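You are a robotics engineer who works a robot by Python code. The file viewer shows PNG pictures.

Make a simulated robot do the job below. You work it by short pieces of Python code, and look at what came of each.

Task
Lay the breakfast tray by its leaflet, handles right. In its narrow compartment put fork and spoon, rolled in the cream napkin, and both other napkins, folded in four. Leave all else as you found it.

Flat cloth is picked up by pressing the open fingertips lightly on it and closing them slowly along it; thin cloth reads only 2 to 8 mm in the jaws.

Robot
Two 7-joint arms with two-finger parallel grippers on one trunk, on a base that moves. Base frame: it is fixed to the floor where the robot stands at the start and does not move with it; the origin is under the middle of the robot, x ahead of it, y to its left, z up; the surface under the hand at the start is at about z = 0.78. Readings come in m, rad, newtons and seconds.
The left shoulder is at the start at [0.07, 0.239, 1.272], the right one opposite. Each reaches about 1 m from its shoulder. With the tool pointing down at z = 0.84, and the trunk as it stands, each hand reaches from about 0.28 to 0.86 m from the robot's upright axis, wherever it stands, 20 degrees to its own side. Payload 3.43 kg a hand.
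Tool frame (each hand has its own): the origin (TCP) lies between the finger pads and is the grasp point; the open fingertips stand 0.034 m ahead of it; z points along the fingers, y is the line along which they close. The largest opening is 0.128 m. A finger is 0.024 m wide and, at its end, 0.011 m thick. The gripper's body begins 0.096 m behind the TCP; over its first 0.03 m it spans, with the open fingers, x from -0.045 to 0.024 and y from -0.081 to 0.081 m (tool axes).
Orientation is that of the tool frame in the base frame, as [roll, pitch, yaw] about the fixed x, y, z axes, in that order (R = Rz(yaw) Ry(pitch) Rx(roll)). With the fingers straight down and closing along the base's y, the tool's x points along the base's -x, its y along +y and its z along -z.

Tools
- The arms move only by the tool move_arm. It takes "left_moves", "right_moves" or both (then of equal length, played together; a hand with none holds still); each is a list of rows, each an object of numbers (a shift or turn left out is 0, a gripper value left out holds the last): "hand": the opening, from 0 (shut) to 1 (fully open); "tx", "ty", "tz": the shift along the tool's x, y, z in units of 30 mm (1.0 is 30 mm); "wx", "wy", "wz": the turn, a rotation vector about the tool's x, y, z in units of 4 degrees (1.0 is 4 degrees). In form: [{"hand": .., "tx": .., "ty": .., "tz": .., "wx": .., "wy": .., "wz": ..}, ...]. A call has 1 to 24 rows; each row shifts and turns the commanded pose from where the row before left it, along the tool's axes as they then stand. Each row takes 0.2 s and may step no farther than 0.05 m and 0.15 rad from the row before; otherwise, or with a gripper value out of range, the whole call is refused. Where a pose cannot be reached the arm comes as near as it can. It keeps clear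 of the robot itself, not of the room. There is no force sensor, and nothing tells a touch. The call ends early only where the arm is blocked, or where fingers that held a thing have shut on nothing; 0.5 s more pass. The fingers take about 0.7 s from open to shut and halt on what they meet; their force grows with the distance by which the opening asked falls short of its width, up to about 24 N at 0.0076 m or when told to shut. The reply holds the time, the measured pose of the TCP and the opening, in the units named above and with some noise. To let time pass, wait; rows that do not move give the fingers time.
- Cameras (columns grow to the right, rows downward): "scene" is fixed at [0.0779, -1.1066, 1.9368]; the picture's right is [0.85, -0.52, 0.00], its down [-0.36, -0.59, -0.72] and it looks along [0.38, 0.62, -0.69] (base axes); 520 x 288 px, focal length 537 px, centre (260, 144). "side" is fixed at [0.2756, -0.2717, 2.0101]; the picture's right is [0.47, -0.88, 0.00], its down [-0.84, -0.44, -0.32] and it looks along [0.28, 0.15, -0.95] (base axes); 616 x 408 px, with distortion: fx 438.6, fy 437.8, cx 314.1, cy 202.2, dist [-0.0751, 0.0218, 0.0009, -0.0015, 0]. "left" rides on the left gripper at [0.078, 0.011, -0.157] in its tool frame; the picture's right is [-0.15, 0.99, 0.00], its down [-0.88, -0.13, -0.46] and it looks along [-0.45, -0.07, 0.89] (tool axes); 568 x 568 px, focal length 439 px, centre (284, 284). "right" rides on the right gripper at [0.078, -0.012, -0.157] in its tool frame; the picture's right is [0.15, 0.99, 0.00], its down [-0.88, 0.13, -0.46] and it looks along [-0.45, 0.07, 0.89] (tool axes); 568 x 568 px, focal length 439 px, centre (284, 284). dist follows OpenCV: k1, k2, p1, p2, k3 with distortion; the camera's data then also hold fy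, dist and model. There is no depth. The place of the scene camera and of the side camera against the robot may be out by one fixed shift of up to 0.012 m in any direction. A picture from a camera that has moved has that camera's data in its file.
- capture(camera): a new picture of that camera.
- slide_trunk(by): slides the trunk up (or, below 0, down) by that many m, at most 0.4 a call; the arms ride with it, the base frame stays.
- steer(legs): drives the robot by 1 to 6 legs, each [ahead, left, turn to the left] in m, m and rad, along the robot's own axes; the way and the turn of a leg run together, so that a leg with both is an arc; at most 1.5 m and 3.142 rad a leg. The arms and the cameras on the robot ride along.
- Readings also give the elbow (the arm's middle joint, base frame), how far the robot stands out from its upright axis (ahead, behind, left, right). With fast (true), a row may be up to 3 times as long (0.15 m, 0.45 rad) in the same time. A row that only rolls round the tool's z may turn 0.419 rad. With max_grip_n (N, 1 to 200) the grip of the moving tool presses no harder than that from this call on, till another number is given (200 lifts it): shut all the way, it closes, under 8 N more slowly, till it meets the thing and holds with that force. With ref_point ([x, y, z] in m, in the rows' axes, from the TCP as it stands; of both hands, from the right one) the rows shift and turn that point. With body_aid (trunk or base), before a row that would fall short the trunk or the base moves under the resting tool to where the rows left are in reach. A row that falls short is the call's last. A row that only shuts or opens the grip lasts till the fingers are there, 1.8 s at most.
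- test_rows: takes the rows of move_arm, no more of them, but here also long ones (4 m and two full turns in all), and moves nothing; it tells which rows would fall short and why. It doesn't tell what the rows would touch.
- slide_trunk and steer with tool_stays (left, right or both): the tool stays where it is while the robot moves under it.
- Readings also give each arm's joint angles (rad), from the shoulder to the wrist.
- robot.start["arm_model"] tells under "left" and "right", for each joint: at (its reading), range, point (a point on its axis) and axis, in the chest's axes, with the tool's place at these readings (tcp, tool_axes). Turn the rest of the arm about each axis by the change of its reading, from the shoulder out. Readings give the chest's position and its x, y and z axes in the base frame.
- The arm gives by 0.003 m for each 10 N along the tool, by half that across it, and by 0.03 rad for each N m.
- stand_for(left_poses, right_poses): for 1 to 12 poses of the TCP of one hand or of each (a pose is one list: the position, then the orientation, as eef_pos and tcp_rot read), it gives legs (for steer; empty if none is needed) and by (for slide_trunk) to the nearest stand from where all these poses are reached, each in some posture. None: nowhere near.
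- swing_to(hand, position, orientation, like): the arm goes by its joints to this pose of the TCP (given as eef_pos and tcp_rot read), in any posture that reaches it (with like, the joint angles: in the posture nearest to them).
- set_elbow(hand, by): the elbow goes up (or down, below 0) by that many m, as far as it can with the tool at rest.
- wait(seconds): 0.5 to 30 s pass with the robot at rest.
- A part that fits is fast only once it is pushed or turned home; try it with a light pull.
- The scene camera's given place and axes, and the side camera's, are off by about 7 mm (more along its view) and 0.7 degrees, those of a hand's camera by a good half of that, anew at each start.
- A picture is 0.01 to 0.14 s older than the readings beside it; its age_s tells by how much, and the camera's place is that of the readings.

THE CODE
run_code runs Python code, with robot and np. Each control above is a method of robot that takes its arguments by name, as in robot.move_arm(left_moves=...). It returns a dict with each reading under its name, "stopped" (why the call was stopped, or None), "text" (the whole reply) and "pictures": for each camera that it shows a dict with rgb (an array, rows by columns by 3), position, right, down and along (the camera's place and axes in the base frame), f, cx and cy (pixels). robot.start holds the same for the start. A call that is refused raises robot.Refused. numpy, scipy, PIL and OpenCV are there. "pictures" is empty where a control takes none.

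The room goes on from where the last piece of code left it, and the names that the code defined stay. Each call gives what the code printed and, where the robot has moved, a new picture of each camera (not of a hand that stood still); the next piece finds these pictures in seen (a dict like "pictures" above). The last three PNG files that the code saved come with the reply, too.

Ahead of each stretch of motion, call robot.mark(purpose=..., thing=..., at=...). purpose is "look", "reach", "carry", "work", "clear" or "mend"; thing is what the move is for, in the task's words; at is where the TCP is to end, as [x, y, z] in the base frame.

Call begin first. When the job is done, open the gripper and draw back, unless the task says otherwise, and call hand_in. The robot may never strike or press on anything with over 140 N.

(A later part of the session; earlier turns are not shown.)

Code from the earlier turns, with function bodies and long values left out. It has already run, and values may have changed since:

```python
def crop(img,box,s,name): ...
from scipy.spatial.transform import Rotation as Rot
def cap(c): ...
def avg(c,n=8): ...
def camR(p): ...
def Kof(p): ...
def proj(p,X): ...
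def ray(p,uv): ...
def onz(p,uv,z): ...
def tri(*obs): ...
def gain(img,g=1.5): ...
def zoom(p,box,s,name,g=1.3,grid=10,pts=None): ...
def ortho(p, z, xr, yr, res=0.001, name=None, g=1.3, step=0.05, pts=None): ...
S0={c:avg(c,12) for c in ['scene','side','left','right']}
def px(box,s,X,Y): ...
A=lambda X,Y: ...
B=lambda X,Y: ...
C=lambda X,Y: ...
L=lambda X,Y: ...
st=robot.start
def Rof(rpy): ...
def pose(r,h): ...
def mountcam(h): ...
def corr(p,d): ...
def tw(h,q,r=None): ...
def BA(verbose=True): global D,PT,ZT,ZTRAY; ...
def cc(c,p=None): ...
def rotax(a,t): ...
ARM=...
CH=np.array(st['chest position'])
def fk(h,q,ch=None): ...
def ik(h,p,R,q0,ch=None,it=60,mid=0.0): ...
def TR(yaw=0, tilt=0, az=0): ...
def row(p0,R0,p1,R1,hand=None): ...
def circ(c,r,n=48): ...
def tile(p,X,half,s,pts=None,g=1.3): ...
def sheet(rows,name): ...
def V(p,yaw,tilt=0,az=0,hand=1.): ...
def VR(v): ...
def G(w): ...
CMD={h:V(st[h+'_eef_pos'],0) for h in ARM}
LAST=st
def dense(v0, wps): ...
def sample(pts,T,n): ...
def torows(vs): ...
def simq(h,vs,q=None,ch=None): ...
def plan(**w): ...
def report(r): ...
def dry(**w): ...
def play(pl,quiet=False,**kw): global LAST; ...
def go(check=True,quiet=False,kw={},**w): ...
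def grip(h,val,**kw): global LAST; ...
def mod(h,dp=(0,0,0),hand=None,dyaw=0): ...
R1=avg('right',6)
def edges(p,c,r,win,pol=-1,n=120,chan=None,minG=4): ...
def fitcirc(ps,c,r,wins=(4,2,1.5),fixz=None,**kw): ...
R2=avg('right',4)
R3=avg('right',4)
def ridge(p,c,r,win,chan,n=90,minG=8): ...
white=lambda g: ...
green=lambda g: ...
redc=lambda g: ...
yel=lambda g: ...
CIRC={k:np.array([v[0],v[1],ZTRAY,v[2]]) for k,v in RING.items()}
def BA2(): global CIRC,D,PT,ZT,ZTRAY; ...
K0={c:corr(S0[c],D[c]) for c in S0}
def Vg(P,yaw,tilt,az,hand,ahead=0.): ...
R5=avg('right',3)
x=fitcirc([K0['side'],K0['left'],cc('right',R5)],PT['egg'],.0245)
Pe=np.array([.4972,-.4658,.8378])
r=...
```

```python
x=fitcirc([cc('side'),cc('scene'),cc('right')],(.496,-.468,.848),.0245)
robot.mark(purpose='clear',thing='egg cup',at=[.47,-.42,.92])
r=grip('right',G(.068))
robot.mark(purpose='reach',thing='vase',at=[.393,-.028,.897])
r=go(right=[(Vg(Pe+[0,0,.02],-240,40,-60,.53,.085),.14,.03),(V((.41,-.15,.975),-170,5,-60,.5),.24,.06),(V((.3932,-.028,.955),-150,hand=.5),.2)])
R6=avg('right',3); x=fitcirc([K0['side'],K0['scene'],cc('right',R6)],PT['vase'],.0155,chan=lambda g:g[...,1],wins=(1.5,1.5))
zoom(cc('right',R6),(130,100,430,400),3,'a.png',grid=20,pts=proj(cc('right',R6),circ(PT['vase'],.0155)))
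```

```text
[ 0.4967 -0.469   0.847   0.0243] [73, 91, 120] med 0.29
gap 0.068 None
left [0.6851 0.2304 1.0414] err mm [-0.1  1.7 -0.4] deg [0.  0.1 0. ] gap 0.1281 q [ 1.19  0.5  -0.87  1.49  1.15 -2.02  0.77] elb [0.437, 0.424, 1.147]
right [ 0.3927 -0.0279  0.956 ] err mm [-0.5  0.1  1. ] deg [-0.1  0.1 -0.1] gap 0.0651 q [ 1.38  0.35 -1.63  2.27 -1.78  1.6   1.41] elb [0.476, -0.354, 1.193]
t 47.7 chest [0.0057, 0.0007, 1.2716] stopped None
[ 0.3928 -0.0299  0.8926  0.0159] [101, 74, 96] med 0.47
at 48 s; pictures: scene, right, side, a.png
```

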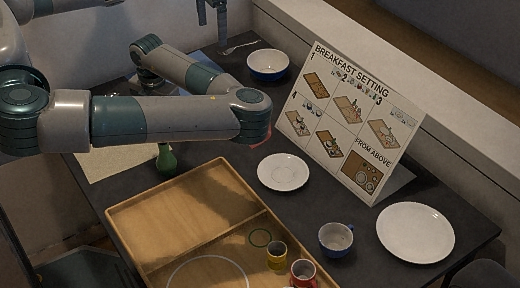

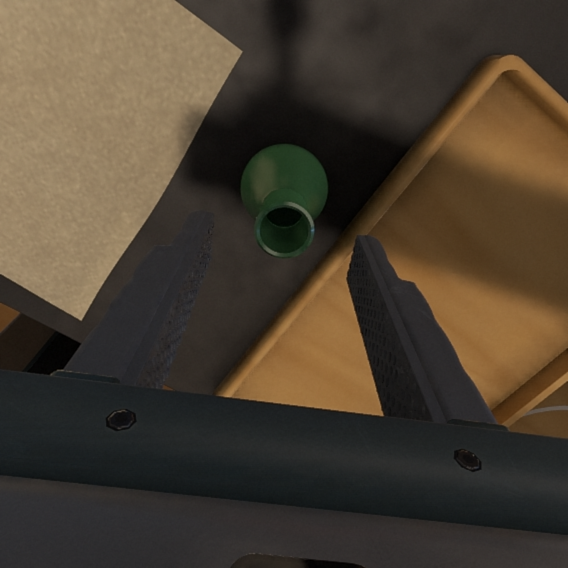

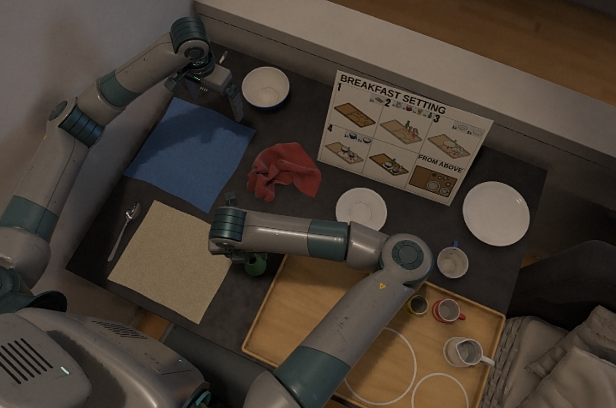

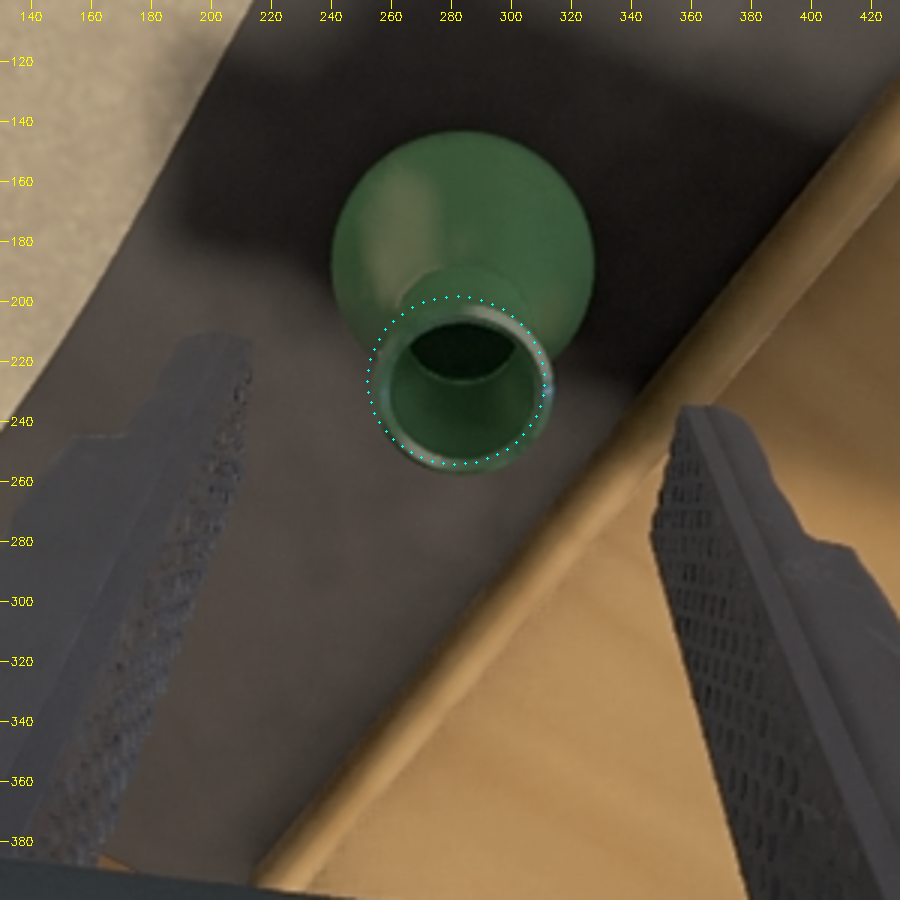

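```python
def err(h): return np.array(LAST[h+'_eef_pos'])-CMD[h][:3]
r=go(check=False,quiet=True,right=[(V((.3932,-.030,.897),-150,hand=.42),.12)])
r=grip('right',0); assert .022<r['right_finger_gap']<.035
zg=r['right_eef_pos'][2]; print(r['right_eef_pos'])
robot.mark(purpose='carry',thing='vase',at=[.501,-.380,.904])
r=go(right=[(V((.395,-.035,.96),-148,hand=0),.15,.03),(V((.5013,-.3802,.96),-102,hand=0),.24,.04),(V((.5018,-.3795,.916),-100,hand=0),.13)])
e=err('right')
r=go(check=False,right=[(V(np.array((.5013,-.3802,zg+.006))-e,-100,hand=0),.04)])
```

```text
gap 0.0313 None
[0.3926, -0.0303, 0.8981]
left [0.6852 0.2289 1.0417] err mm [ 0.   0.2 -0.1] deg [0.1 0.1 0. ] gap 0.1281 q [ 1.19  0.5  -0.87  1.49  1.15 -2.02  0.77] elb [0.438, 0.424, 1.147]
right [ 0.5007 -0.3797  0.9165] err mm [-1.1 -0.2  0.5] deg [ 0.1  0.  -0.2] gap 0.0313 q [ 1.42  1.15 -1.72  2.04 -1.76  1.34 -0.48] elb [0.27, -0.618, 1.236]
t 53.1 chest [0.0053, -0.0011, 1.271] stopped None
left [0.6851 0.2288 1.0418] err mm [-0.1  0.1  0. ] deg [0.1 0.1 0. ] gap 0.1281 q [ 1.19  0.5  -0.87  1.49  1.15 -2.02  0.77] elb [0.438, 0.424, 1.147]
right [ 0.5012 -0.3792  0.9051] err mm [-1.2  0.8  1.5] deg [ 0.1  0.1 -0.2] gap 0.0313 q [ 1.4   1.14 -1.72  2.03 -1.78  1.33 -0.48] elb [0.272, -0.616, 1.231]
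t 53.8 chest [0.0053, -0.0011, 1.271] stopped None
at 54 s; pictures: scene, right, side
```

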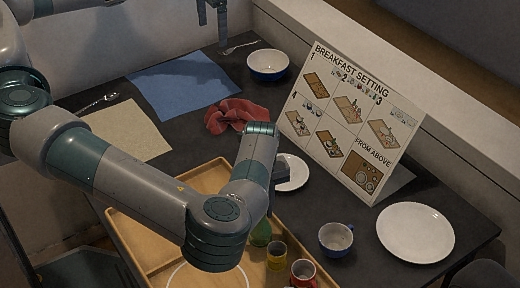

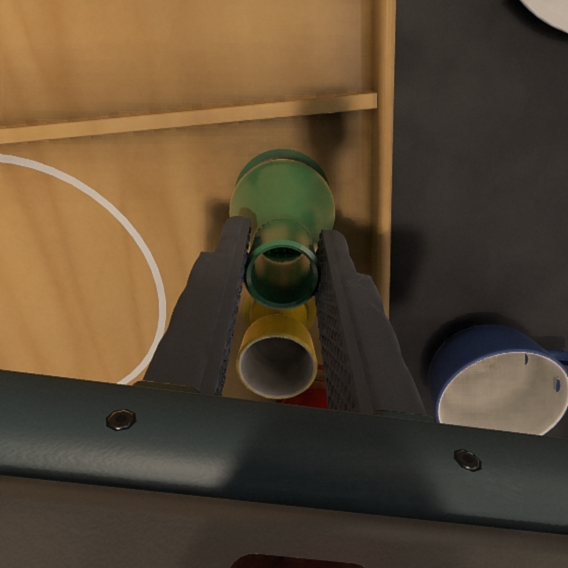

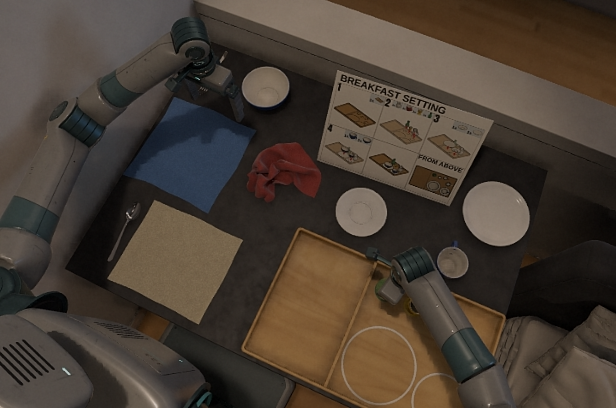

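```python
robot.mark(purpose='clear',thing='vase',at=[.5,-.37,.96])
r=grip('right',G(.055))
mc=corr(mountcam('right'),D['right'])
def onplane(p,uv,P0,n):
    d=ray(p,uv)[0]; return p['position']+d*((np.array(P0)-p['position'])@n)/(d@n)
for q in [(359,509),(340,501),(322,499),(300,508),(270,532),(245,553),(210,583),(165,581),(100,620),(0,693)]:
    print(onplane(mc,L(*q),(.0115,0,0),np.array([1.,0,0])).round(4))
p,R=pose(st,'right')
for q,sx in [((500,470),.024),((505,545),.024),((530,617),.024),((745,345),-.024),((775,440),-.024),((778,500),-.024),((622,625),.013),((635,695),.013),((778,655),-.013),((780,900),-.012),((780,1030),-.012)]:
    X=onplane(K0['scene'],px((160,200),12,*q),p+R[:,0]*sx,R[:,0]); print('body',(R.T@(X-p)).round(4))
print('tray corner FL',tri((K0['side'],B(315,311)),(K0['scene'],px((140,30),4.5,362,574))))
print('tray corner NL',tri((K0['side'],B(58,850)),(K0['scene'],C(319,634))))
print('divider far',tri((K0['side'],B(656,465)),(K0['scene'],px((140,30),4.5,563,808))))
print('divider near',tri((K0['side'],B(429,1014)),(cc('right',S0['right']),L(1247,126))))
print('well',fitcirc([cc('right',R1),cc('right',R2),K0['side'],K0['scene']],(.6724,-.2197,.785),.032,wins=(2,1.5),minG=.7))
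zoom(cc('right',R2),(400,40,568,330),4,'a.png',g=.6,grid=20)
zoom(cc('right',R1),(0,200,230,370),5,'b.png',g=.5,grid=20)
```

```text
gap 0.0552 None
[ 0.0115 -0.0651  0.0345]
[ 0.0115 -0.0693  0.0373]
[ 0.0115 -0.0724  0.0369]
[ 0.0115 -0.0742  0.0305]
[ 0.0115 -0.0746  0.0168]
[ 0.0115 -0.0748  0.0063]
[ 0.0115 -0.0749 -0.0069]
[ 0.0115 -0.0806 -0.0084]
[ 0.0115 -0.0824 -0.0236]
[ 0.0115 -0.083  -0.0454]
body [ 0.024  -0.0645 -0.138 ]
body [ 0.024  -0.0628 -0.1165]
body [ 0.024  -0.0701 -0.1062]
body [-0.024  -0.0526 -0.1242]
body [-0.024  -0.0616 -0.1095]
body [-0.024  -0.0611 -0.093 ]
body [ 0.013  -0.0806 -0.1091]
body [ 0.013  -0.0831 -0.0933]
body [-0.013  -0.0811 -0.0827]
body [-0.012  -0.0771 -0.0074]
body [-0.012  -0.0731  0.0388]
tray corner FL (array([ 0.53879077, -0.0885915 ,  0.81033748]), [array([-0.3,  0.3]), array([ 0.4, -0.1])])
tray corner NL (array([ 0.18345344, -0.11070951,  0.80586835]), [array([-0.1,  0.1]), array([ 0.2, -0. ])])
divider far (array([ 0.5516698 , -0.32108895,  0.80745617]), [array([-0.1,  0.2]), array([ 0.2, -0.1])])
divider near (array([ 0.20320892, -0.34410598,  0.80266364]), [array([-0.3,  0.6]), array([-0.9,  2.8])])
[ 0.6699 -0.2215  0.7873  0.0311] [101, 61, 99, 103] med 0.51
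well [ 0.66991024 -0.22147063  0.78731601  0.03114666]
at 55 s; pictures: scene, right, side, a.png, b.png
```

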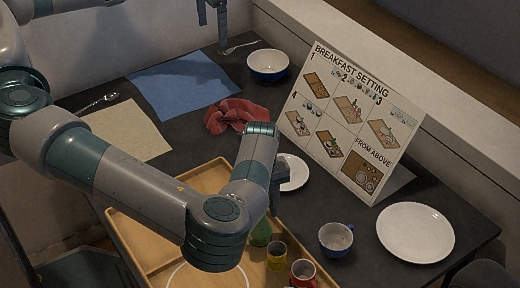

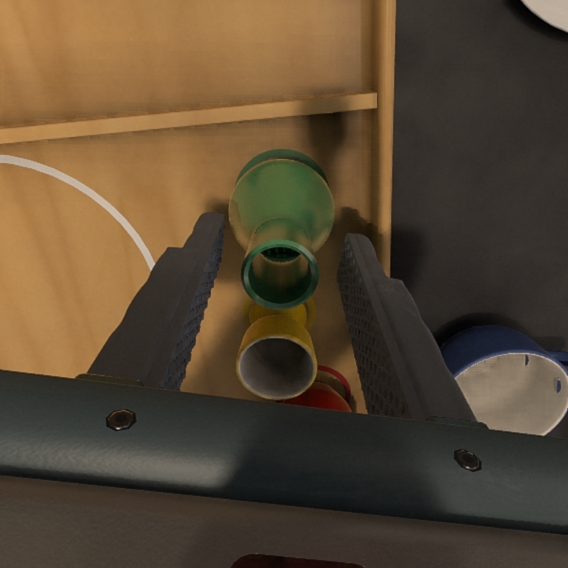

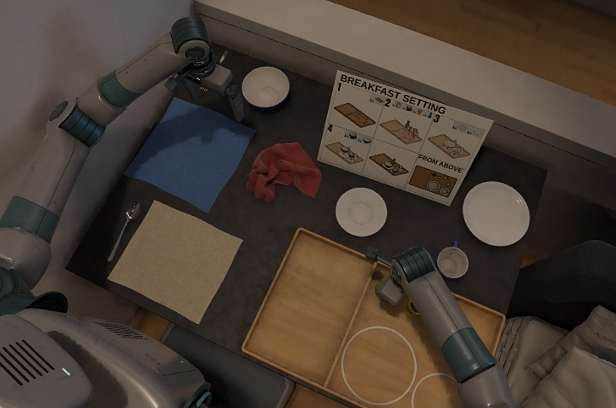

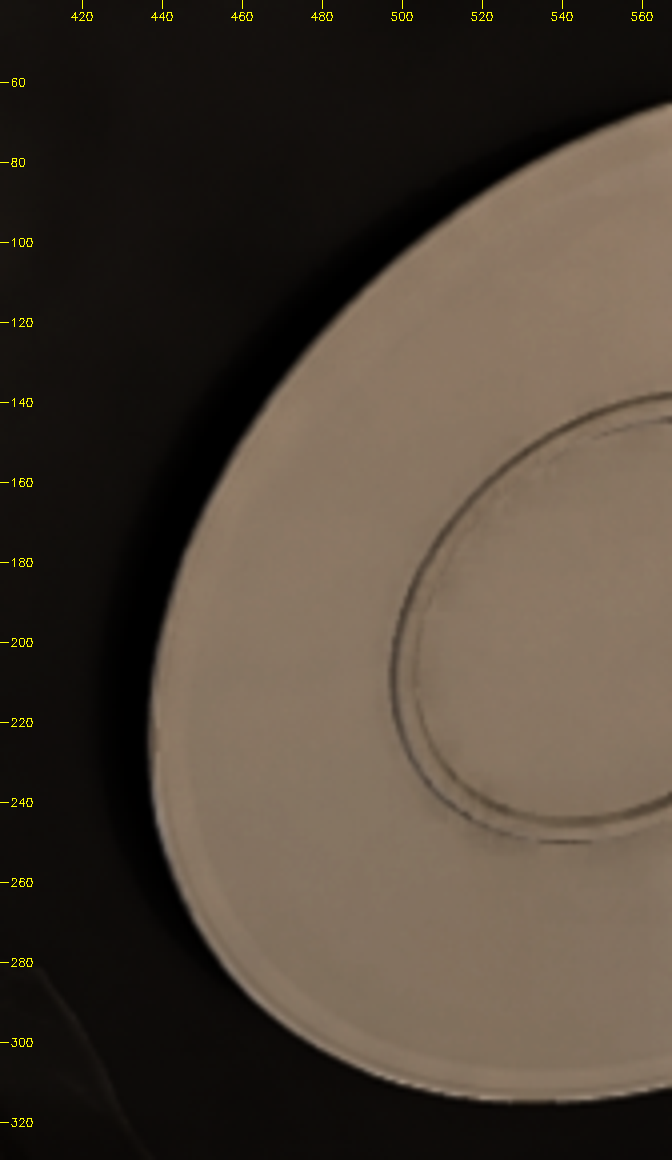

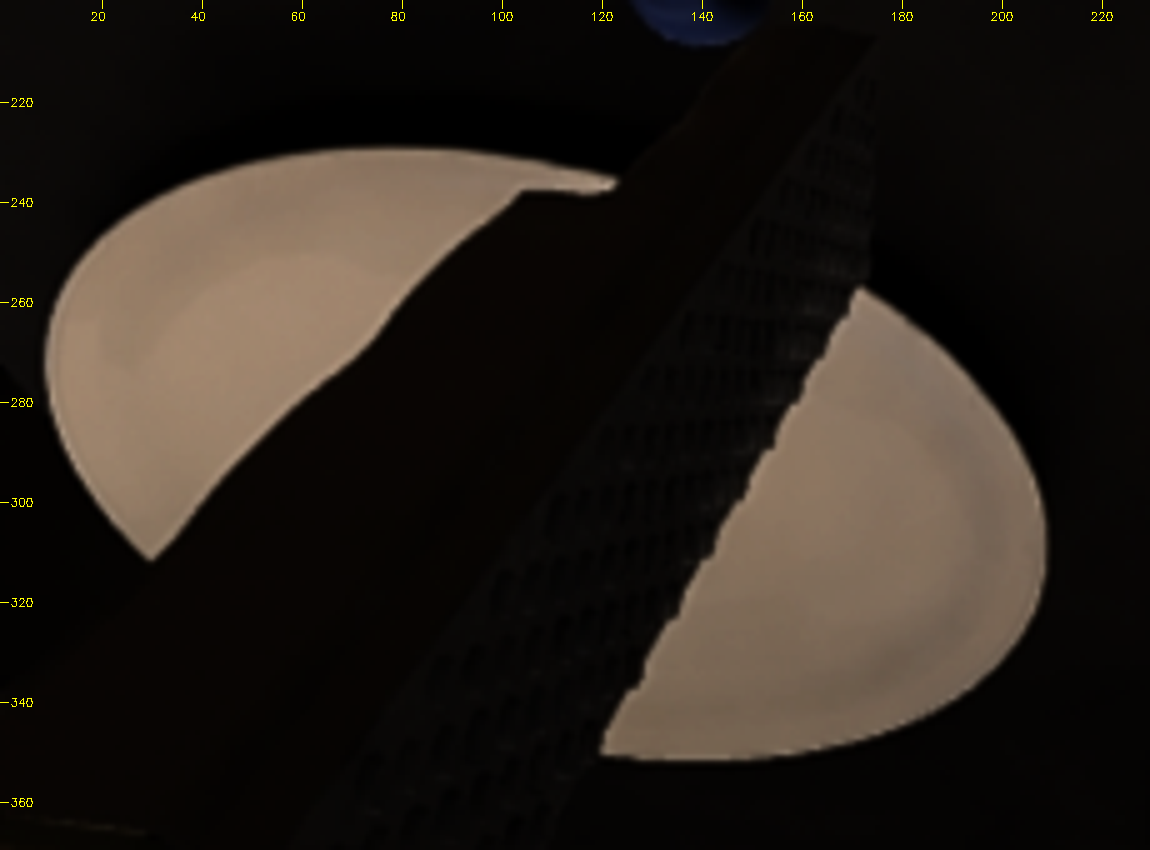

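```python
def Vrim(c,az,th,rtip,zpad,gap,back=0.,side=-90):
    # lower pad's tip edge at radius rtip before centre c, height zpad; fingers point toward az, th degrees below level
    a=np.radians(az); u=np.array([np.cos(a),np.sin(a),0]); t=np.radians(th)
    z=u*np.cos(t)-np.array([0,0,np.sin(t)]); n=u*np.sin(t)+np.array([0,0,np.cos(t)])
    tip=np.array([c[0],c[1],zpad])-u*rtip
    return V(tip+n*gap/2-z*(.034+back),az+side,90-th,az,G(gap))
cs=CIRC['saucer']; ts=CIRC['Rs']
pre=[(V((.5,-.375,.96),-100,hand=.43),.17,.03),(V((.49,-.24,.95),-95,30,-5,hand=.3),.24,.05),(Vrim(cs,-5,36,.06,.789,.03,.05),.2,.02),(Vrim(cs,-5,36,.06,.789,.03),.1)]
for az in(-70,-45,45,30):
    print(az); dry(right=pre+[(Vrim(cs,-5,36,.06,.9,.0),.24),(Vrim((.36,-.36),az/2,36,.06,.93,.0),.24),(Vrim(ts,az,36,.06,.9,.0),.24),(Vrim(ts,az,36,.06,.796,.0),.24),(Vrim(ts,az,36,.06,.796,.0,.06),.24)])
```

```text
-70
right rows 28 ik err 0.1258 qend [ 1.25  1.08 -2.55  2.48 -2.84  1.99  1.49] elbow [ 0.27 -0.61  1.18] elb y -0.64 -0.23 z 1.17
right hand would fall short: row 6, 7, 8, 9, 10, 11, 12, 13, 14, 15, 16, 17, 18, 19, 20, 21, 22, 23, 24 (row 6: joint 5 at its end (1 is at the shoulder); short by 0.018 m and 0.07 rad; another posture of the arm reaches the last pose; with body_aid the robot looks for a place from which the rows are in reach)
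-45
right rows 28 ik err 0.16 qend [ 1.99  2.55 -2.46  2.49 -2.84  1.02 -0.52] elbow [-0.23 -0.5   1.11] elb y -0.62 -0.37 z 1.08
right hand would fall short: row 6, 7, 8, 9, 10, 11, 12, 13, 14, 15, 16, 17, 18, 19, 20, 21, 22, 23, 24 (row 6: joint 5 at its end (1 is at the shoulder); short by 0.024 m and 0.087 rad; another posture of the arm reaches the last pose; with body_aid the robot looks for a place from which the rows are in reach)
45
right rows 30 ik err 0.1201 qend [-0.37  0.57  1.26  1.25 -1.61  1.99 -2.98] elbow [-0.04 -0.5   0.95] elb y -0.62 -0.37 z 0.94
right hand would fall short: row 6, 7, 8, 9, 10, 11, 12, 13, 14, 15, 16, 17, 18, 19, 20, 21, 22, 23, 24 (row 6: joint 5 at its end (1 is at the shoulder); short by 0.056 m and 0.175 rad; another posture of the arm reaches the last pose; with body_aid the robot looks for a place from which the rows are in reach)
30
right rows 30 ik err 0.0672 qend [-0.64  0.51  1.2   1.44 -1.4   1.62 -2.98] elbow [-0.13 -0.48  0.98] elb y -0.62 -0.37 z 0.87
right hand would fall short: row 6, 7, 8, 9, 10, 11, 12, 13, 14, 15, 16, 17, 18, 19, 20, 21, 22, 23, 24 (row 6: joint 5 at its end (1 is at the shoulder); short by 0.054 m and 0.175 rad; another posture of the arm reaches the last pose; with body_aid the robot looks for a place from which the rows are in reach)
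at 55 s; pictures: scene, side
```

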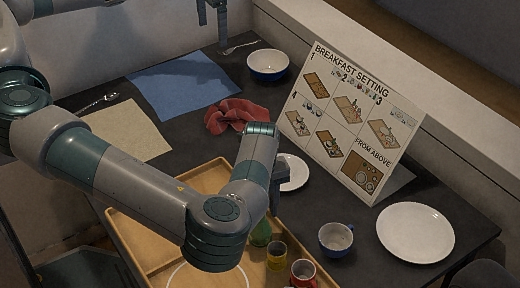

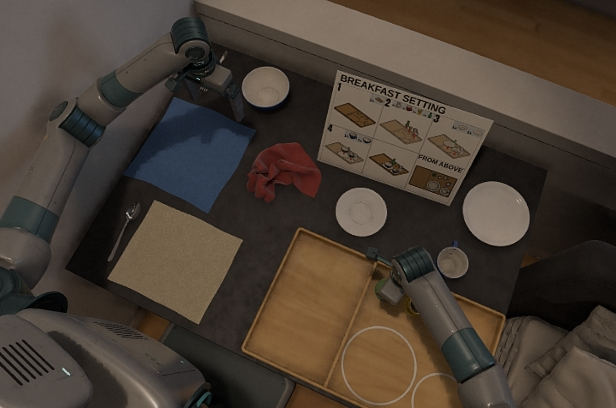

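```python
def flip(q):
    q=np.array(q,float); q[4]+=np.pi*(1 if q[4]<0 else -1); q[5]*=-1; q[6]+=np.pi*(1 if q[6]<0 else -1); return q
rng=np.random.default_rng(0)
def sols(h,v,ch=None,n=25,sign=-1):
    out=[]
    for i in range(n):
        q0=np.array([rng.uniform(-.3,1.4),rng.uniform(0,1.4),rng.uniform(-1.6,.3),rng.uniform(.6,2.3),rng.uniform(-1,1.6),sign*rng.uniform(.3,1.8),rng.uniform(-2.5,2.5)])
        q,e=ik(h,v[:3],VR(v),q0,ch,it=40)
        if e<1e-3 and q[5]*sign>0: out.append(q)
    return np.array(out)
def best(h,v,ch=None,**k):
    s=sols(h,v,ch,**k)
    if not len(s): return None
    r_=ARM[h]['rng']; m=np.minimum(s-r_[:,0],r_[:,1]-s).min(1); i=np.argmax(m); return s[i].round(2),m[i].round(2),fk(h,s[i],ch)[2][3].round(2)
cp=CIRC['plate']; tp=CIRC['Rp']
for side in(-90,90):
    print('side',side)
    print(' s pick',best('right',Vrim(cs,-5,36,.06,.789,.03,side=side)))
    for az in(-70,-45,45): print(' s place',az,best('right',Vrim(ts,az,36,.06,.796,.0,side=side)))
    for az in(0,12): print(' p pick',az,best('right',Vrim(cp,az,30,.088,.789,.03,side=side)))
    for az in(-45,45): print(' p place',az,best('right',Vrim(tp,az,36,.088,.796,.0,side=side)))
```

```text
side -90
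 s pick (array([ 0.13,  0.43, -0.57,  2.05, -0.22, -1.22,  2.39]), np.float64(0.46), array([ 0.15, -0.4 ,  0.88]))
 s place -70 (array([-0.59,  0.31,  0.23,  2.34, -0.51, -1.46,  2.81]), np.float64(0.18), array([-0.13, -0.38,  0.92]))
 s place -45 (array([-0.05,  1.48, -1.4 ,  2.32, -0.53, -1.56, -2.2 ]), np.float64(0.19), array([ 0.07, -0.66,  1.2 ]))
 s place 45 (array([-0.67,  0.8 ,  0.84,  1.2 ,  1.96, -1.51, -0.2 ]), np.float64(0.48), array([-0.09, -0.56,  1.04]))
 p pick 0 (array([ 0.44,  0.89, -0.56,  1.21,  0.87, -0.31,  1.71]), np.float64(1.18), array([ 0.21, -0.56,  1.03]))
 p pick 12 (array([ 0.44,  0.58,  0.2 ,  0.98,  1.22, -0.83,  0.57]), np.float64(0.94), array([ 0.25, -0.48,  0.96]))
 p place -45 (array([-0.27,  0.89, -1.14,  2.49, -0.8 , -1.98, -2.82]), np.float64(0.02), array([ 0.01, -0.55,  0.99]))
 p place 45 (array([-0.04,  1.69, -1.46,  1.8 , -2.31, -0.82, -1.61]), np.float64(0.55), array([ 0.07, -0.67,  1.29]))
side 90
 s pick (array([ 1.08,  0.73, -1.91,  2.05, -0.08, -1.39,  0.33]), np.float64(0.46), array([ 0.36, -0.5 ,  1.1 ]))
 s place -70 (array([-0.53,  1.02, -0.36,  2.34, -0.28, -1.82,  0.47]), np.float64(0.18), array([-0.02, -0.6 ,  1.05]))
 s place -45 (array([ 0.17,  1.48, -1.63,  2.32, -0.53, -1.57,  0.96]), np.float64(0.19), array([ 0.08, -0.66,  1.2 ]))
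 s place 45 (array([-0.05,  1.6 , -1.41,  1.2 , -2.56, -1.19,  1.95]), np.float64(0.3), array([ 0.07, -0.67,  1.25]))
 p pick 0 (array([ 0.81,  1.05, -1.33,  1.21, -0.16, -0.16,  0.04]), np.float64(1.18), array([ 0.25, -0.59,  1.11]))
 p pick 12 (array([ 1.11,  1.02, -1.88,  0.98, -2.34, -0.3 ,  2.38]), np.float64(0.52), array([ 0.29, -0.59,  1.15]))
 p place -45 (array([-0.26,  0.89, -1.14,  2.49, -0.79, -1.98,  0.32]), np.float64(0.02), array([ 0.01, -0.56,  0.99]))
 p place 45 (array([-0.44,  1.71, -1.12,  1.8 , -2.24, -0.87,  1.47]), np.float64(0.63), array([ 0.1 , -0.67,  1.29]))
at 55 s; pictures: none, as the robot has not moved
```

```python
v1=V((.495,-.35,.975),-100,hand=.27)
q1,_=ik('right',v1[:3],VR(v1),LAST['right_joint angles'])
v2=Vrim(cs,-5,36,.06,.81,.032,.07,side=90)
q2,e=ik('right',v2[:3],VR(v2),[1.08,.73,-1.91,2.05,-.08,-1.39,.33]); print(q1.round(2),q2.round(2),e,v2.round(3))
for t in np.linspace(0,1,11):
    x,R,P,_=fk('right',q1+(q2-q1)*t); print(x.round(3),R[:,2].round(2),'wrist',P[5].round(2),'cam',(x+R@[.078,-.012,-.157]).round(2),'elb',P[3].round(2))
```

```text
[ 1.5   1.12 -1.67  2.1  -1.68  1.45 -0.41] [ 1.11  0.77 -1.91  2.32 -0.05 -1.6   0.29] 8.760035433270916e-05 [ 0.538 -0.208  0.884 85.    53.795 -4.706  0.25 ]
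[ 0.495 -0.35   0.975] [ 0.  0. -1.] wrist [ 0.49 -0.35  1.21] cam [ 0.5  -0.27  1.13] elb [ 0.28 -0.61  1.25]
[ 0.48  -0.253  0.964] [-0.03  0.33 -0.94] wrist [ 0.49 -0.33  1.19] cam [ 0.49 -0.23  1.14] elb [ 0.3  -0.6   1.24]
[ 0.468 -0.168  0.978] [-0.05  0.61 -0.79] wrist [ 0.48 -0.31  1.16] cam [ 0.5  -0.2   1.15] elb [ 0.31 -0.6   1.23]
[ 0.468 -0.102  1.005] [-0.    0.82 -0.58] wrist [ 0.47 -0.29  1.14] cam [ 0.5  -0.19  1.15] elb [ 0.32 -0.59  1.22]
[ 0.484 -0.06   1.034] [ 0.11  0.92 -0.36] wrist [ 0.46 -0.28  1.12] cam [ 0.52 -0.19  1.15] elb [ 0.33 -0.58  1.21]
[ 0.512 -0.042  1.051] [ 0.3   0.93 -0.21] wrist [ 0.44 -0.26  1.1 ] cam [ 0.53 -0.2   1.13] elb [ 0.33 -0.57  1.19]
[ 0.546 -0.046  1.048] [ 0.51  0.85 -0.14] wrist [ 0.43 -0.25  1.08] cam [ 0.53 -0.21  1.1 ] elb [ 0.34 -0.56  1.18]
[ 0.574 -0.069  1.022] [ 0.7   0.69 -0.18] wrist [ 0.41 -0.23  1.06] cam [ 0.52 -0.23  1.07] elb [ 0.35 -0.55  1.16]
[ 0.585 -0.106  0.978] [ 0.83  0.47 -0.3 ] wrist [ 0.39 -0.22  1.05] cam [ 0.5  -0.25  1.03] elb [ 0.35 -0.54  1.15]
[ 0.573 -0.154  0.928] [ 0.87  0.21 -0.45] wrist [ 0.37 -0.2   1.03] cam [ 0.46 -0.26  1.  ] elb [ 0.36 -0.53  1.13]
[ 0.538 -0.208  0.884] [ 0.81 -0.07 -0.59] wrist [ 0.35 -0.19  1.02] cam [ 0.41 -0.28  0.99] elb [ 0.36 -0.52  1.12]
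at 55 s; pictures: none, as the robot has not moved
```

```python
def swing(h,v,like=None):
    global LAST
    kw={} if like is None else {'like':[float(a) for a in like]}
    r=robot.swing_to(hand=h,position=[float(a) for a in v[:3]],orientation=[float(a) for a in Rot.from_matrix(VR(v)).as_euler('xyz')],**kw)
    LAST=r; hd=CMD[h][6]; CMD[h]=v.copy(); CMD[h][6]=hd; report(r); return r
r=go(quiet=True,right=[(V((.502,-.38,.955),-100,hand=.43),.17,.015),(v1,.2)])
robot.mark(purpose='reach',thing='saucer',at=[.6,-.213,.815])
r=swing('right',v2,q2)
```

```text
left [0.6851 0.2296 1.0415] err mm [-0.1  0.9 -0.3] deg [0.1 0.1 0. ] gap 0.1281 q [ 1.19  0.5  -0.87  1.49  1.15 -2.02  0.77] elb [0.438, 0.424, 1.147]
right [ 0.5384 -0.2078  0.884 ] err mm [ 0.2  0.1 -0.1] deg [-0.2 -0.1  0. ] gap 0.0351 q [ 1.05  0.78 -1.83  2.33 -0.07 -1.61  0.24] elb [0.348, -0.52, 1.102]
t 61.8 chest [0.0053, -0.0002, 1.2716] stopped None
at 62 s; pictures: scene, right, side
```

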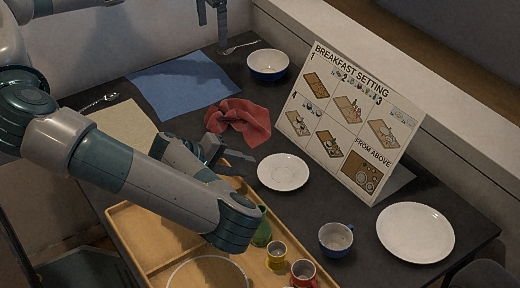

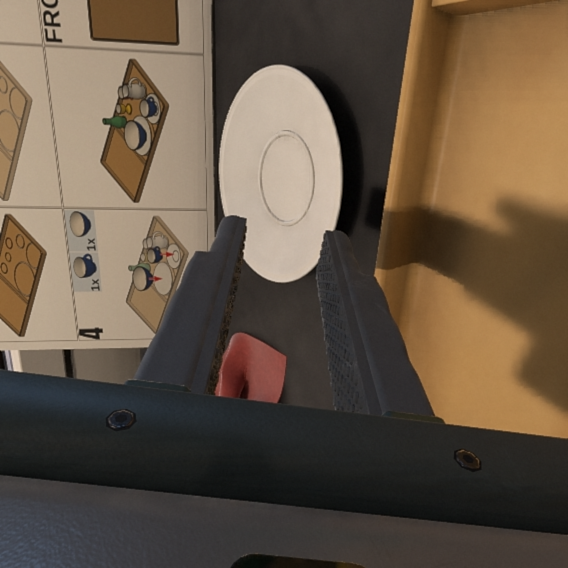

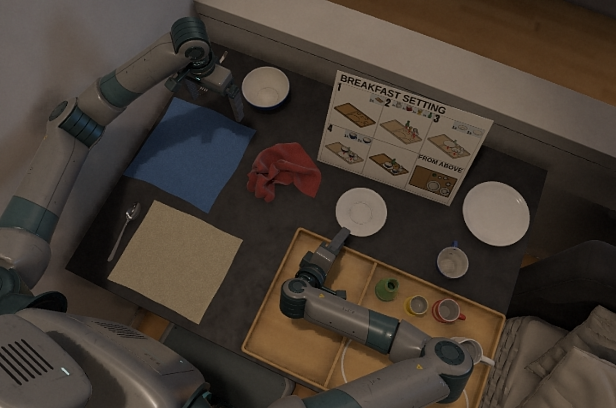

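```python
R7=avg('right',4); KR7=cc('right',R7)
print(fitcirc([KR7,cc('right',R1),cc('right',R2),K0['side'],K0['scene']],cs[:3],cs[3]))
# tray frame
ta=np.radians(3.5); TU=np.array([np.cos(ta),np.sin(ta)]); TV=np.array([-np.sin(ta),np.cos(ta)])
def tuv(P): P=np.asarray(P)[...,:2]; return np.stack([P@TU,P@TV],-1)
for nm,p,uvs in [('R7 far outer',KR7,[(405,60),(390,180),(377,265)]),('side',K0['side'],[B(500,385),B(900,556),B(1150,663),B(180,560),B(100,730),B(1215,800),B(1150,1015),B(250,955),B(500,1070)]),('R3',cc('right',R3),[(26,30),(48,280),(200,11),(480,70)]),('R0',cc('right',S0['right']),[L(900,45),L(1300,90)])]:
    print(nm,tuv(onz(p,np.array(uvs,float),.806)).round(4).tolist())
print('div',tuv(onz(K0['side'],np.array([B(656,465),B(429,1014)]),.804)).round(4))
def gpts(gap):
    P=[]
    for sy in(-1,1):
        for s,t in [(0,0),(0,.008),(.003,.011),(.02,.011),(.04,.011),(.043,.017),(.05,.018),(.06,.0185),(.07,.019),(.08,.019),(.1,.019),(.13,.019)]:
            for x in(-.012,0,.012): P.append((x,sy*(gap/2+t),.034-s))
    for z in(-.096,-.11,-.135):
        for x in(-.045,-.024,0,.024):
            for y in np.linspace(-.064,.064,7): P.append((x,y,z))
    for z in(-.16,-.2,-.236,-.27):
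        for a in np.linspace(0,2*np.pi,12,endpoint=False): P.append((.055*np.cos(a),.055*np.sin(a),z))
    for x in(.06,.1):
        for y in(-.032,.032):
            for z in(-.145,-.19): P.append((x,y,z))
    return np.array(P)
zoom(KR7,(200,0,568,330),3,'a.png',grid=20)
```

```text
[ 0.6722 -0.2199  0.7997  0.0747] [107, 73, 59, 120, 120] med 0.25
[ 0.67219431 -0.21985543  0.79967091  0.07471542]
R7 far outer [[0.5445, -0.3307], [0.5426, -0.2761], [0.5428, -0.231]]
side [[0.5388, -0.2465], [0.5409, -0.5125], [0.5419, -0.6751], [0.3586, -0.1124], [0.2483, -0.1134], [0.4808, -0.7364], [0.3502, -0.7379], [0.1707, -0.2488], [0.1726, -0.4047]]
R3 [[0.5442, -0.7191], [0.5456, -0.5765], [0.4587, -0.7411], [0.3129, -0.7379]]
R0 [[0.1709, -0.4513], [0.171, -0.3462]]
div [[ 0.5324 -0.3545]
 [ 0.1836 -0.3558]]
at 62 s; pictures: a.png
```

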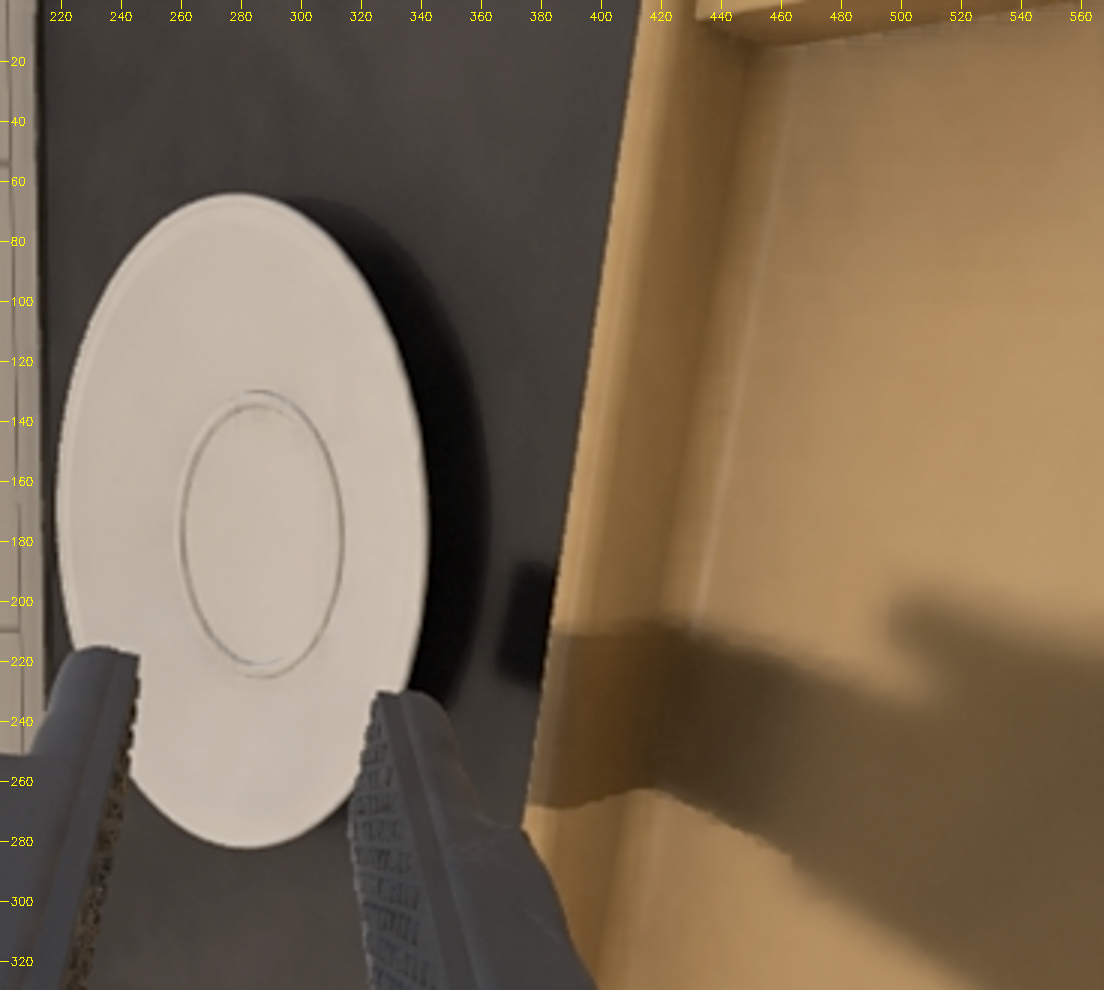

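```python
BOX=[((.530,.542),(-.74,-.111),.809),((.170,.182),(-.74,-.111),.809),((.17,.542),(-.741,-.729),.809),((.17,.542),(-.122,-.110),.809),((.17,.542),(-.359,-.351),.805)]
CYL={'jug':(.4423,-.6222,.04,.887),'spout':(.44,-.59,.012,.885),'rcup':(.521,-.544,.032,.842),'egg':(.497,-.469,.025,.848),'vase':(.501,-.380,.03,.86),'vneck':(.501,-.380,.017,.901),'bcup':(.6448,-.5058,.044,.841),'bh':(.70,-.497,.015,.838)}
def gpts(gap):
    P=[]
    for sy in(-1,1):
        for s in np.arange(.002,.13,.004):
            t=np.interp(s,[0,.003,.04,.043,.07],[.009,.011,.011,.017,.019])
            for x in(-.012,0,.012): P.append((x,sy*(gap/2+t),.034-s))
    nf=len(P)
    for z in np.arange(-.096,-.14,-.008):
        for x in np.linspace(-.045,.024,8):
            for y in np.linspace(-.064,.064,9): P.append((x,y,z))
    for z in np.arange(-.15,-.28,-.015):
        for a in np.linspace(0,2*np.pi,24,endpoint=False): P.append(((.055 if z<-.19 else .045)*np.cos(a),(.055 if z<-.19 else .045)*np.sin(a),z))
    for x in(.06,.08,.1):
        for y in(-.032,0,.032):
            for z in(-.145,-.165,-.19): P.append((x,y,z))
    return np.array(P),nf
def clear(v,skip=()):
    P,nf=gpts(v[6]*.128); W=v[:3]+P@VR(v).T; U=tuv(W); o={}
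    for i,(ur,vr,z) in enumerate(BOX):
        d=np.c_[np.maximum(ur[0]-U[:,0],U[:,0]-ur[1]),np.maximum(vr[0]-U[:,1],U[:,1]-vr[1]),W[:,2]-z]
        o['rim%d'%i]=(np.linalg.norm(np.maximum(d,0),axis=1)+np.minimum(d.max(1),0)).min()
    for k,(x,y,r_,z) in CYL.items():
        if k in skip: continue
        d=np.c_[np.hypot(W[:,0]-x,W[:,1]-y)-r_,W[:,2]-z]; o[k]=(np.linalg.norm(np.maximum(d,0),axis=1)+np.minimum(d.max(1),0)).min()
    o['wall']=(.497+.06*W[:,0]-W[:,1]).min()
    k=min(o,key=o.get); return k,round(float(o[k])*1e3,1),'zf',round(float(W[:nf,2].min()),4),'zb',round(float(W[nf:,2].min()),4)
for az in(-20,-30,-38):
    for th in(34,38):
        print(az,th,clear(Vrim(cs,az,th,.076,.7935,.03,side=90)),clear(Vrim(cs,az,th,.061,.7885,.03,side=90)),clear(Vrim(cs,az,th,.061,.7885,.004,side=90)),best('right',Vrim(cs,az,th,.061,.7885,.03,side=90),n=8))
for az in(-45,-60,-75):
    for th in(30,36): print('place',az,th,clear(Vrim(ts,az,th,.061,.795,.004,side=90)),clear(Vrim(ts,az,th,.078,.799,.025,side=90)),best('right',Vrim(ts,az,th,.061,.795,.004,side=90),n=8))
```

```text
-20 34 ('rim0', -2.6, 'zf', 0.7861, 'zb', 0.8256) ('rim0', -1.1, 'zf', 0.7811, 'zb', 0.8206) ('rim0', -1.1, 'zf', 0.7811, 'zb', 0.8098) (array([ 0.17,  0.28, -0.64,  1.97, -0.5 , -1.41, -0.56]), np.float64(0.54), array([ 0.17, -0.34,  0.87]))
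-20 38 ('rim0', -0.8, 'zf', 0.7866, 'zb', 0.8349) ('rim0', 3.0, 'zf', 0.7816, 'zb', 0.8299) ('rim0', 3.0, 'zf', 0.7816, 'zb', 0.8197) (array([ 0.14,  0.19, -0.52,  1.98, -0.45, -1.41, -0.72]), np.float64(0.53), array([ 0.16, -0.31,  0.86]))
-30 34 ('rim0', 0.1, 'zf', 0.7861, 'zb', 0.8256) ('rim0', 3.1, 'zf', 0.7811, 'zb', 0.8206) ('rim3', 0.8, 'zf', 0.7811, 'zb', 0.8098) (array([ 0.14,  0.06, -0.52,  1.88, -0.7 , -1.43, -0.61]), np.float64(0.46), array([ 0.16, -0.25,  0.85]))
-30 38 ('rim0', 3.9, 'zf', 0.7866, 'zb', 0.8349) ('rim0', 7.5, 'zf', 0.7816, 'zb', 0.8299) ('rim0', 7.5, 'zf', 0.7816, 'zb', 0.8197) (array([ 0.27,  0.21, -0.69,  1.89, -0.51, -1.61, -0.46]), np.float64(0.4), array([ 0.21, -0.31,  0.87]))
-38 34 ('rim0', 6.1, 'zf', 0.7861, 'zb', 0.8256) ('rim0', 9.3, 'zf', 0.7811, 'zb', 0.8206) ('rim3', 0.8, 'zf', 0.7811, 'zb', 0.8098) (array([ 0.27,  0.1 , -0.68,  1.79, -0.7 , -1.63, -0.38]), np.float64(0.37), array([ 0.21, -0.26,  0.87]))
-38 38 ('rim0', 10.0, 'zf', 0.7866, 'zb', 0.8349) ('rim0', 14.0, 'zf', 0.7816, 'zb', 0.8299) ('rim3', 10.7, 'zf', 0.7816, 'zb', 0.8197) (array([ 0.27,  0.09, -0.63,  1.8 , -0.64, -1.65, -0.44]), np.float64(0.35), array([ 0.21, -0.26,  0.87]))
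place -45 30 ('rim1', -2.6, 'zf', 0.7871, 'zb', 0.8063) ('rim1', -2.5, 'zf', 0.7911, 'zb', 0.8194) (array([-0.44,  1.39, -0.99,  2.28, -0.65, -1.62,  0.87]), np.float64(0.23), array([ 0.04, -0.66,  1.17]))
place -45 36 ('rim1', 0.5, 'zf', 0.7878, 'zb', 0.8213) ('rim1', 0.2, 'zf', 0.7918, 'zb', 0.8337) (array([-0.13,  1.48, -1.31,  2.32, -0.53, -1.55,  0.93]), np.float64(0.19), array([ 0.07, -0.66,  1.2 ]))
place -60 30 ('rim1', -2.7, 'zf', 0.7871, 'zb', 0.8063) ('rim1', 9.1, 'zf', 0.7911, 'zb', 0.8194) (array([-0.77,  0.42,  0.16,  2.31, -0.61, -1.25, -0.16]), np.float64(0.2), array([-0.18, -0.42,  0.97]))
place -60 36 ('rim1', 12.3, 'zf', 0.7878, 'zb', 0.8213) ('rim1', 13.7, 'zf', 0.7918, 'zb', 0.8337) (array([ 0.27,  1.37, -1.55,  2.36, -0.23, -1.78,  0.97]), np.float64(0.16), array([ 0.1 , -0.65,  1.16]))
place -75 30 ('rim1', 15.2, 'zf', 0.7871, 'zb', 0.8063) ('rim1', 17.9, 'zf', 0.7911, 'zb', 0.8194) (array([-0.47,  0.02,  0.34,  2.27, -0.73, -1.29, -0.5 ]), np.float64(0.24), array([-0.1 , -0.26,  0.88]))
place -75 36 ('rim1', 21.2, 'zf', 0.7878, 'zb', 0.8213) ('rim1', 29.0, 'zf', 0.7918, 'zb', 0.8337) (array([-0.54,  0.66, -0.06,  2.32, -0.42, -1.77,  0.08]), np.float64(0.2), array([-0.08, -0.5 ,  0.97]))
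at 62 s; pictures: none, as the robot has not moved
```

```python
AZ,TH=-36,36
w=[(Vrim(cs,AZ,TH,.085,.815,.03,side=90),.15,.01),(Vrim(cs,AZ,TH,.080,.795,.03,side=90),.06)]
dry(right=w+[(Vrim(cs,AZ,TH,.06,.7885,.03,side=90),.1),(Vrim(cs,AZ,TH,.06,.9,.0,side=90),.2)])
pl=plan(right=w); print([clear(v)[:2] for v in pl['right']]); Q,E,EL=simq('right',pl['right']); print(EL[-1])
assert EL[-1][2]>.99
r=go(right=w)
```

```text
right rows 9 ik err 0.0 qend [ 1.34  0.4  -1.93  2.02  0.51 -1.95  0.75] elbow [ 0.47 -0.37  1.17] elb y -0.52 -0.37 z 1.03
every row is in reach
[('rim0', 33.9), ('rim0', 25.6), ('rim0', 20.4), ('rim0', 20.7), ('rim0', 21.7), ('rim0', 12.1), ('rim0', 5.7)]
[ 0.39670845 -0.37906207  1.02930526]
left [0.6851 0.2303 1.0414] err mm [-0.1  1.6 -0.4] deg [0.  0.1 0. ] gap 0.1281 q [ 1.19  0.5  -0.87  1.49  1.15 -2.02  0.77] elb [0.438, 0.424, 1.147]
right [ 0.5925 -0.1607  0.8272] err mm [-0.   1.   0.1] deg [-0.   0.2  0.1] gap 0.0319 q [ 0.93  0.41 -1.65  1.88  0.1  -1.96  0.47] elb [0.395, -0.38, 1.028]
t 63.5 chest [0.0056, 0.0005, 1.2713] stopped None
at 63 s; pictures: scene, right, side
```

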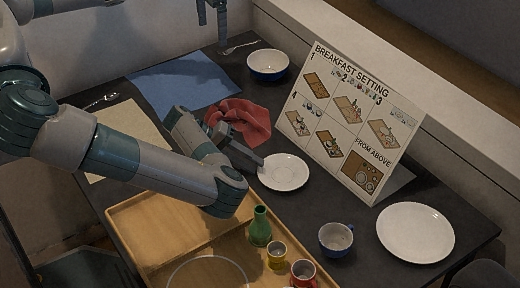

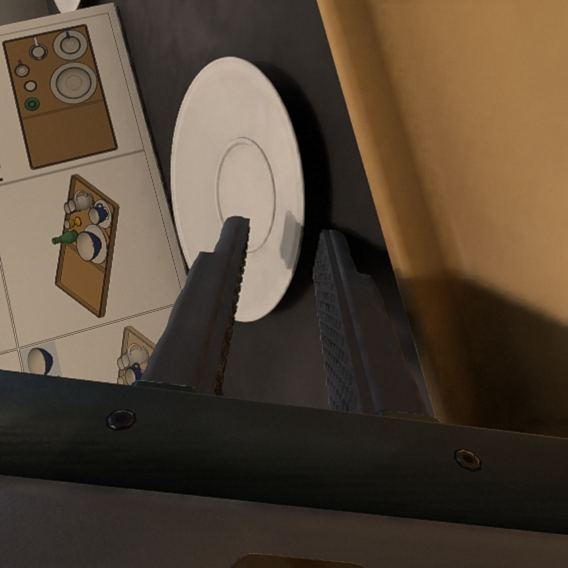

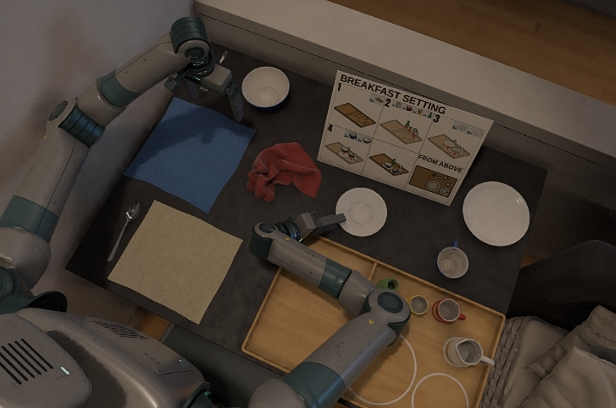

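```python
r=go(check=False,right=[(Vrim(cs,AZ,TH,.072,.7895,.03,side=90),.04,.003),(Vrim(cs,AZ,TH,.059,.7882,.03,side=90),.03)])
R8=avg('right',3); KR8=cc('right',R8)
print(fitcirc([KR8,cc('side',avg('side',4)),cc('scene',avg('scene',4))],cs[:3],cs[3]))
zoom(KR8,(150,30,420,370),3,'a.png',grid=20,pts=proj(KR8,circ((.6722,-.2199,.7997),.0747)))
```

```text
left [0.6843 0.2309 1.0415] err mm [-0.9  2.2 -0.3] deg [0.  0.1 0.1] gap 0.1281 q [ 1.19  0.5  -0.87  1.48  1.15 -2.01  0.77] elb [0.437, 0.424, 1.148]
right [ 0.6078 -0.1714  0.8222] err mm [-1.7  2.6  1.9] deg [0.1 0.4 0.3] gap 0.0317 q [ 0.95  0.43 -1.65  1.84  0.11 -1.89  0.47] elb [0.396, -0.387, 1.036]
t 64.7 chest [0.0039, 0.0012, 1.2723] stopped None
[ 0.6722 -0.2199  0.7999  0.0747] [105, 113, 114] med 0.26
[ 0.67218094 -0.21988597  0.79988048  0.0746617 ]
at 65 s; pictures: scene, right, side, a.png
```

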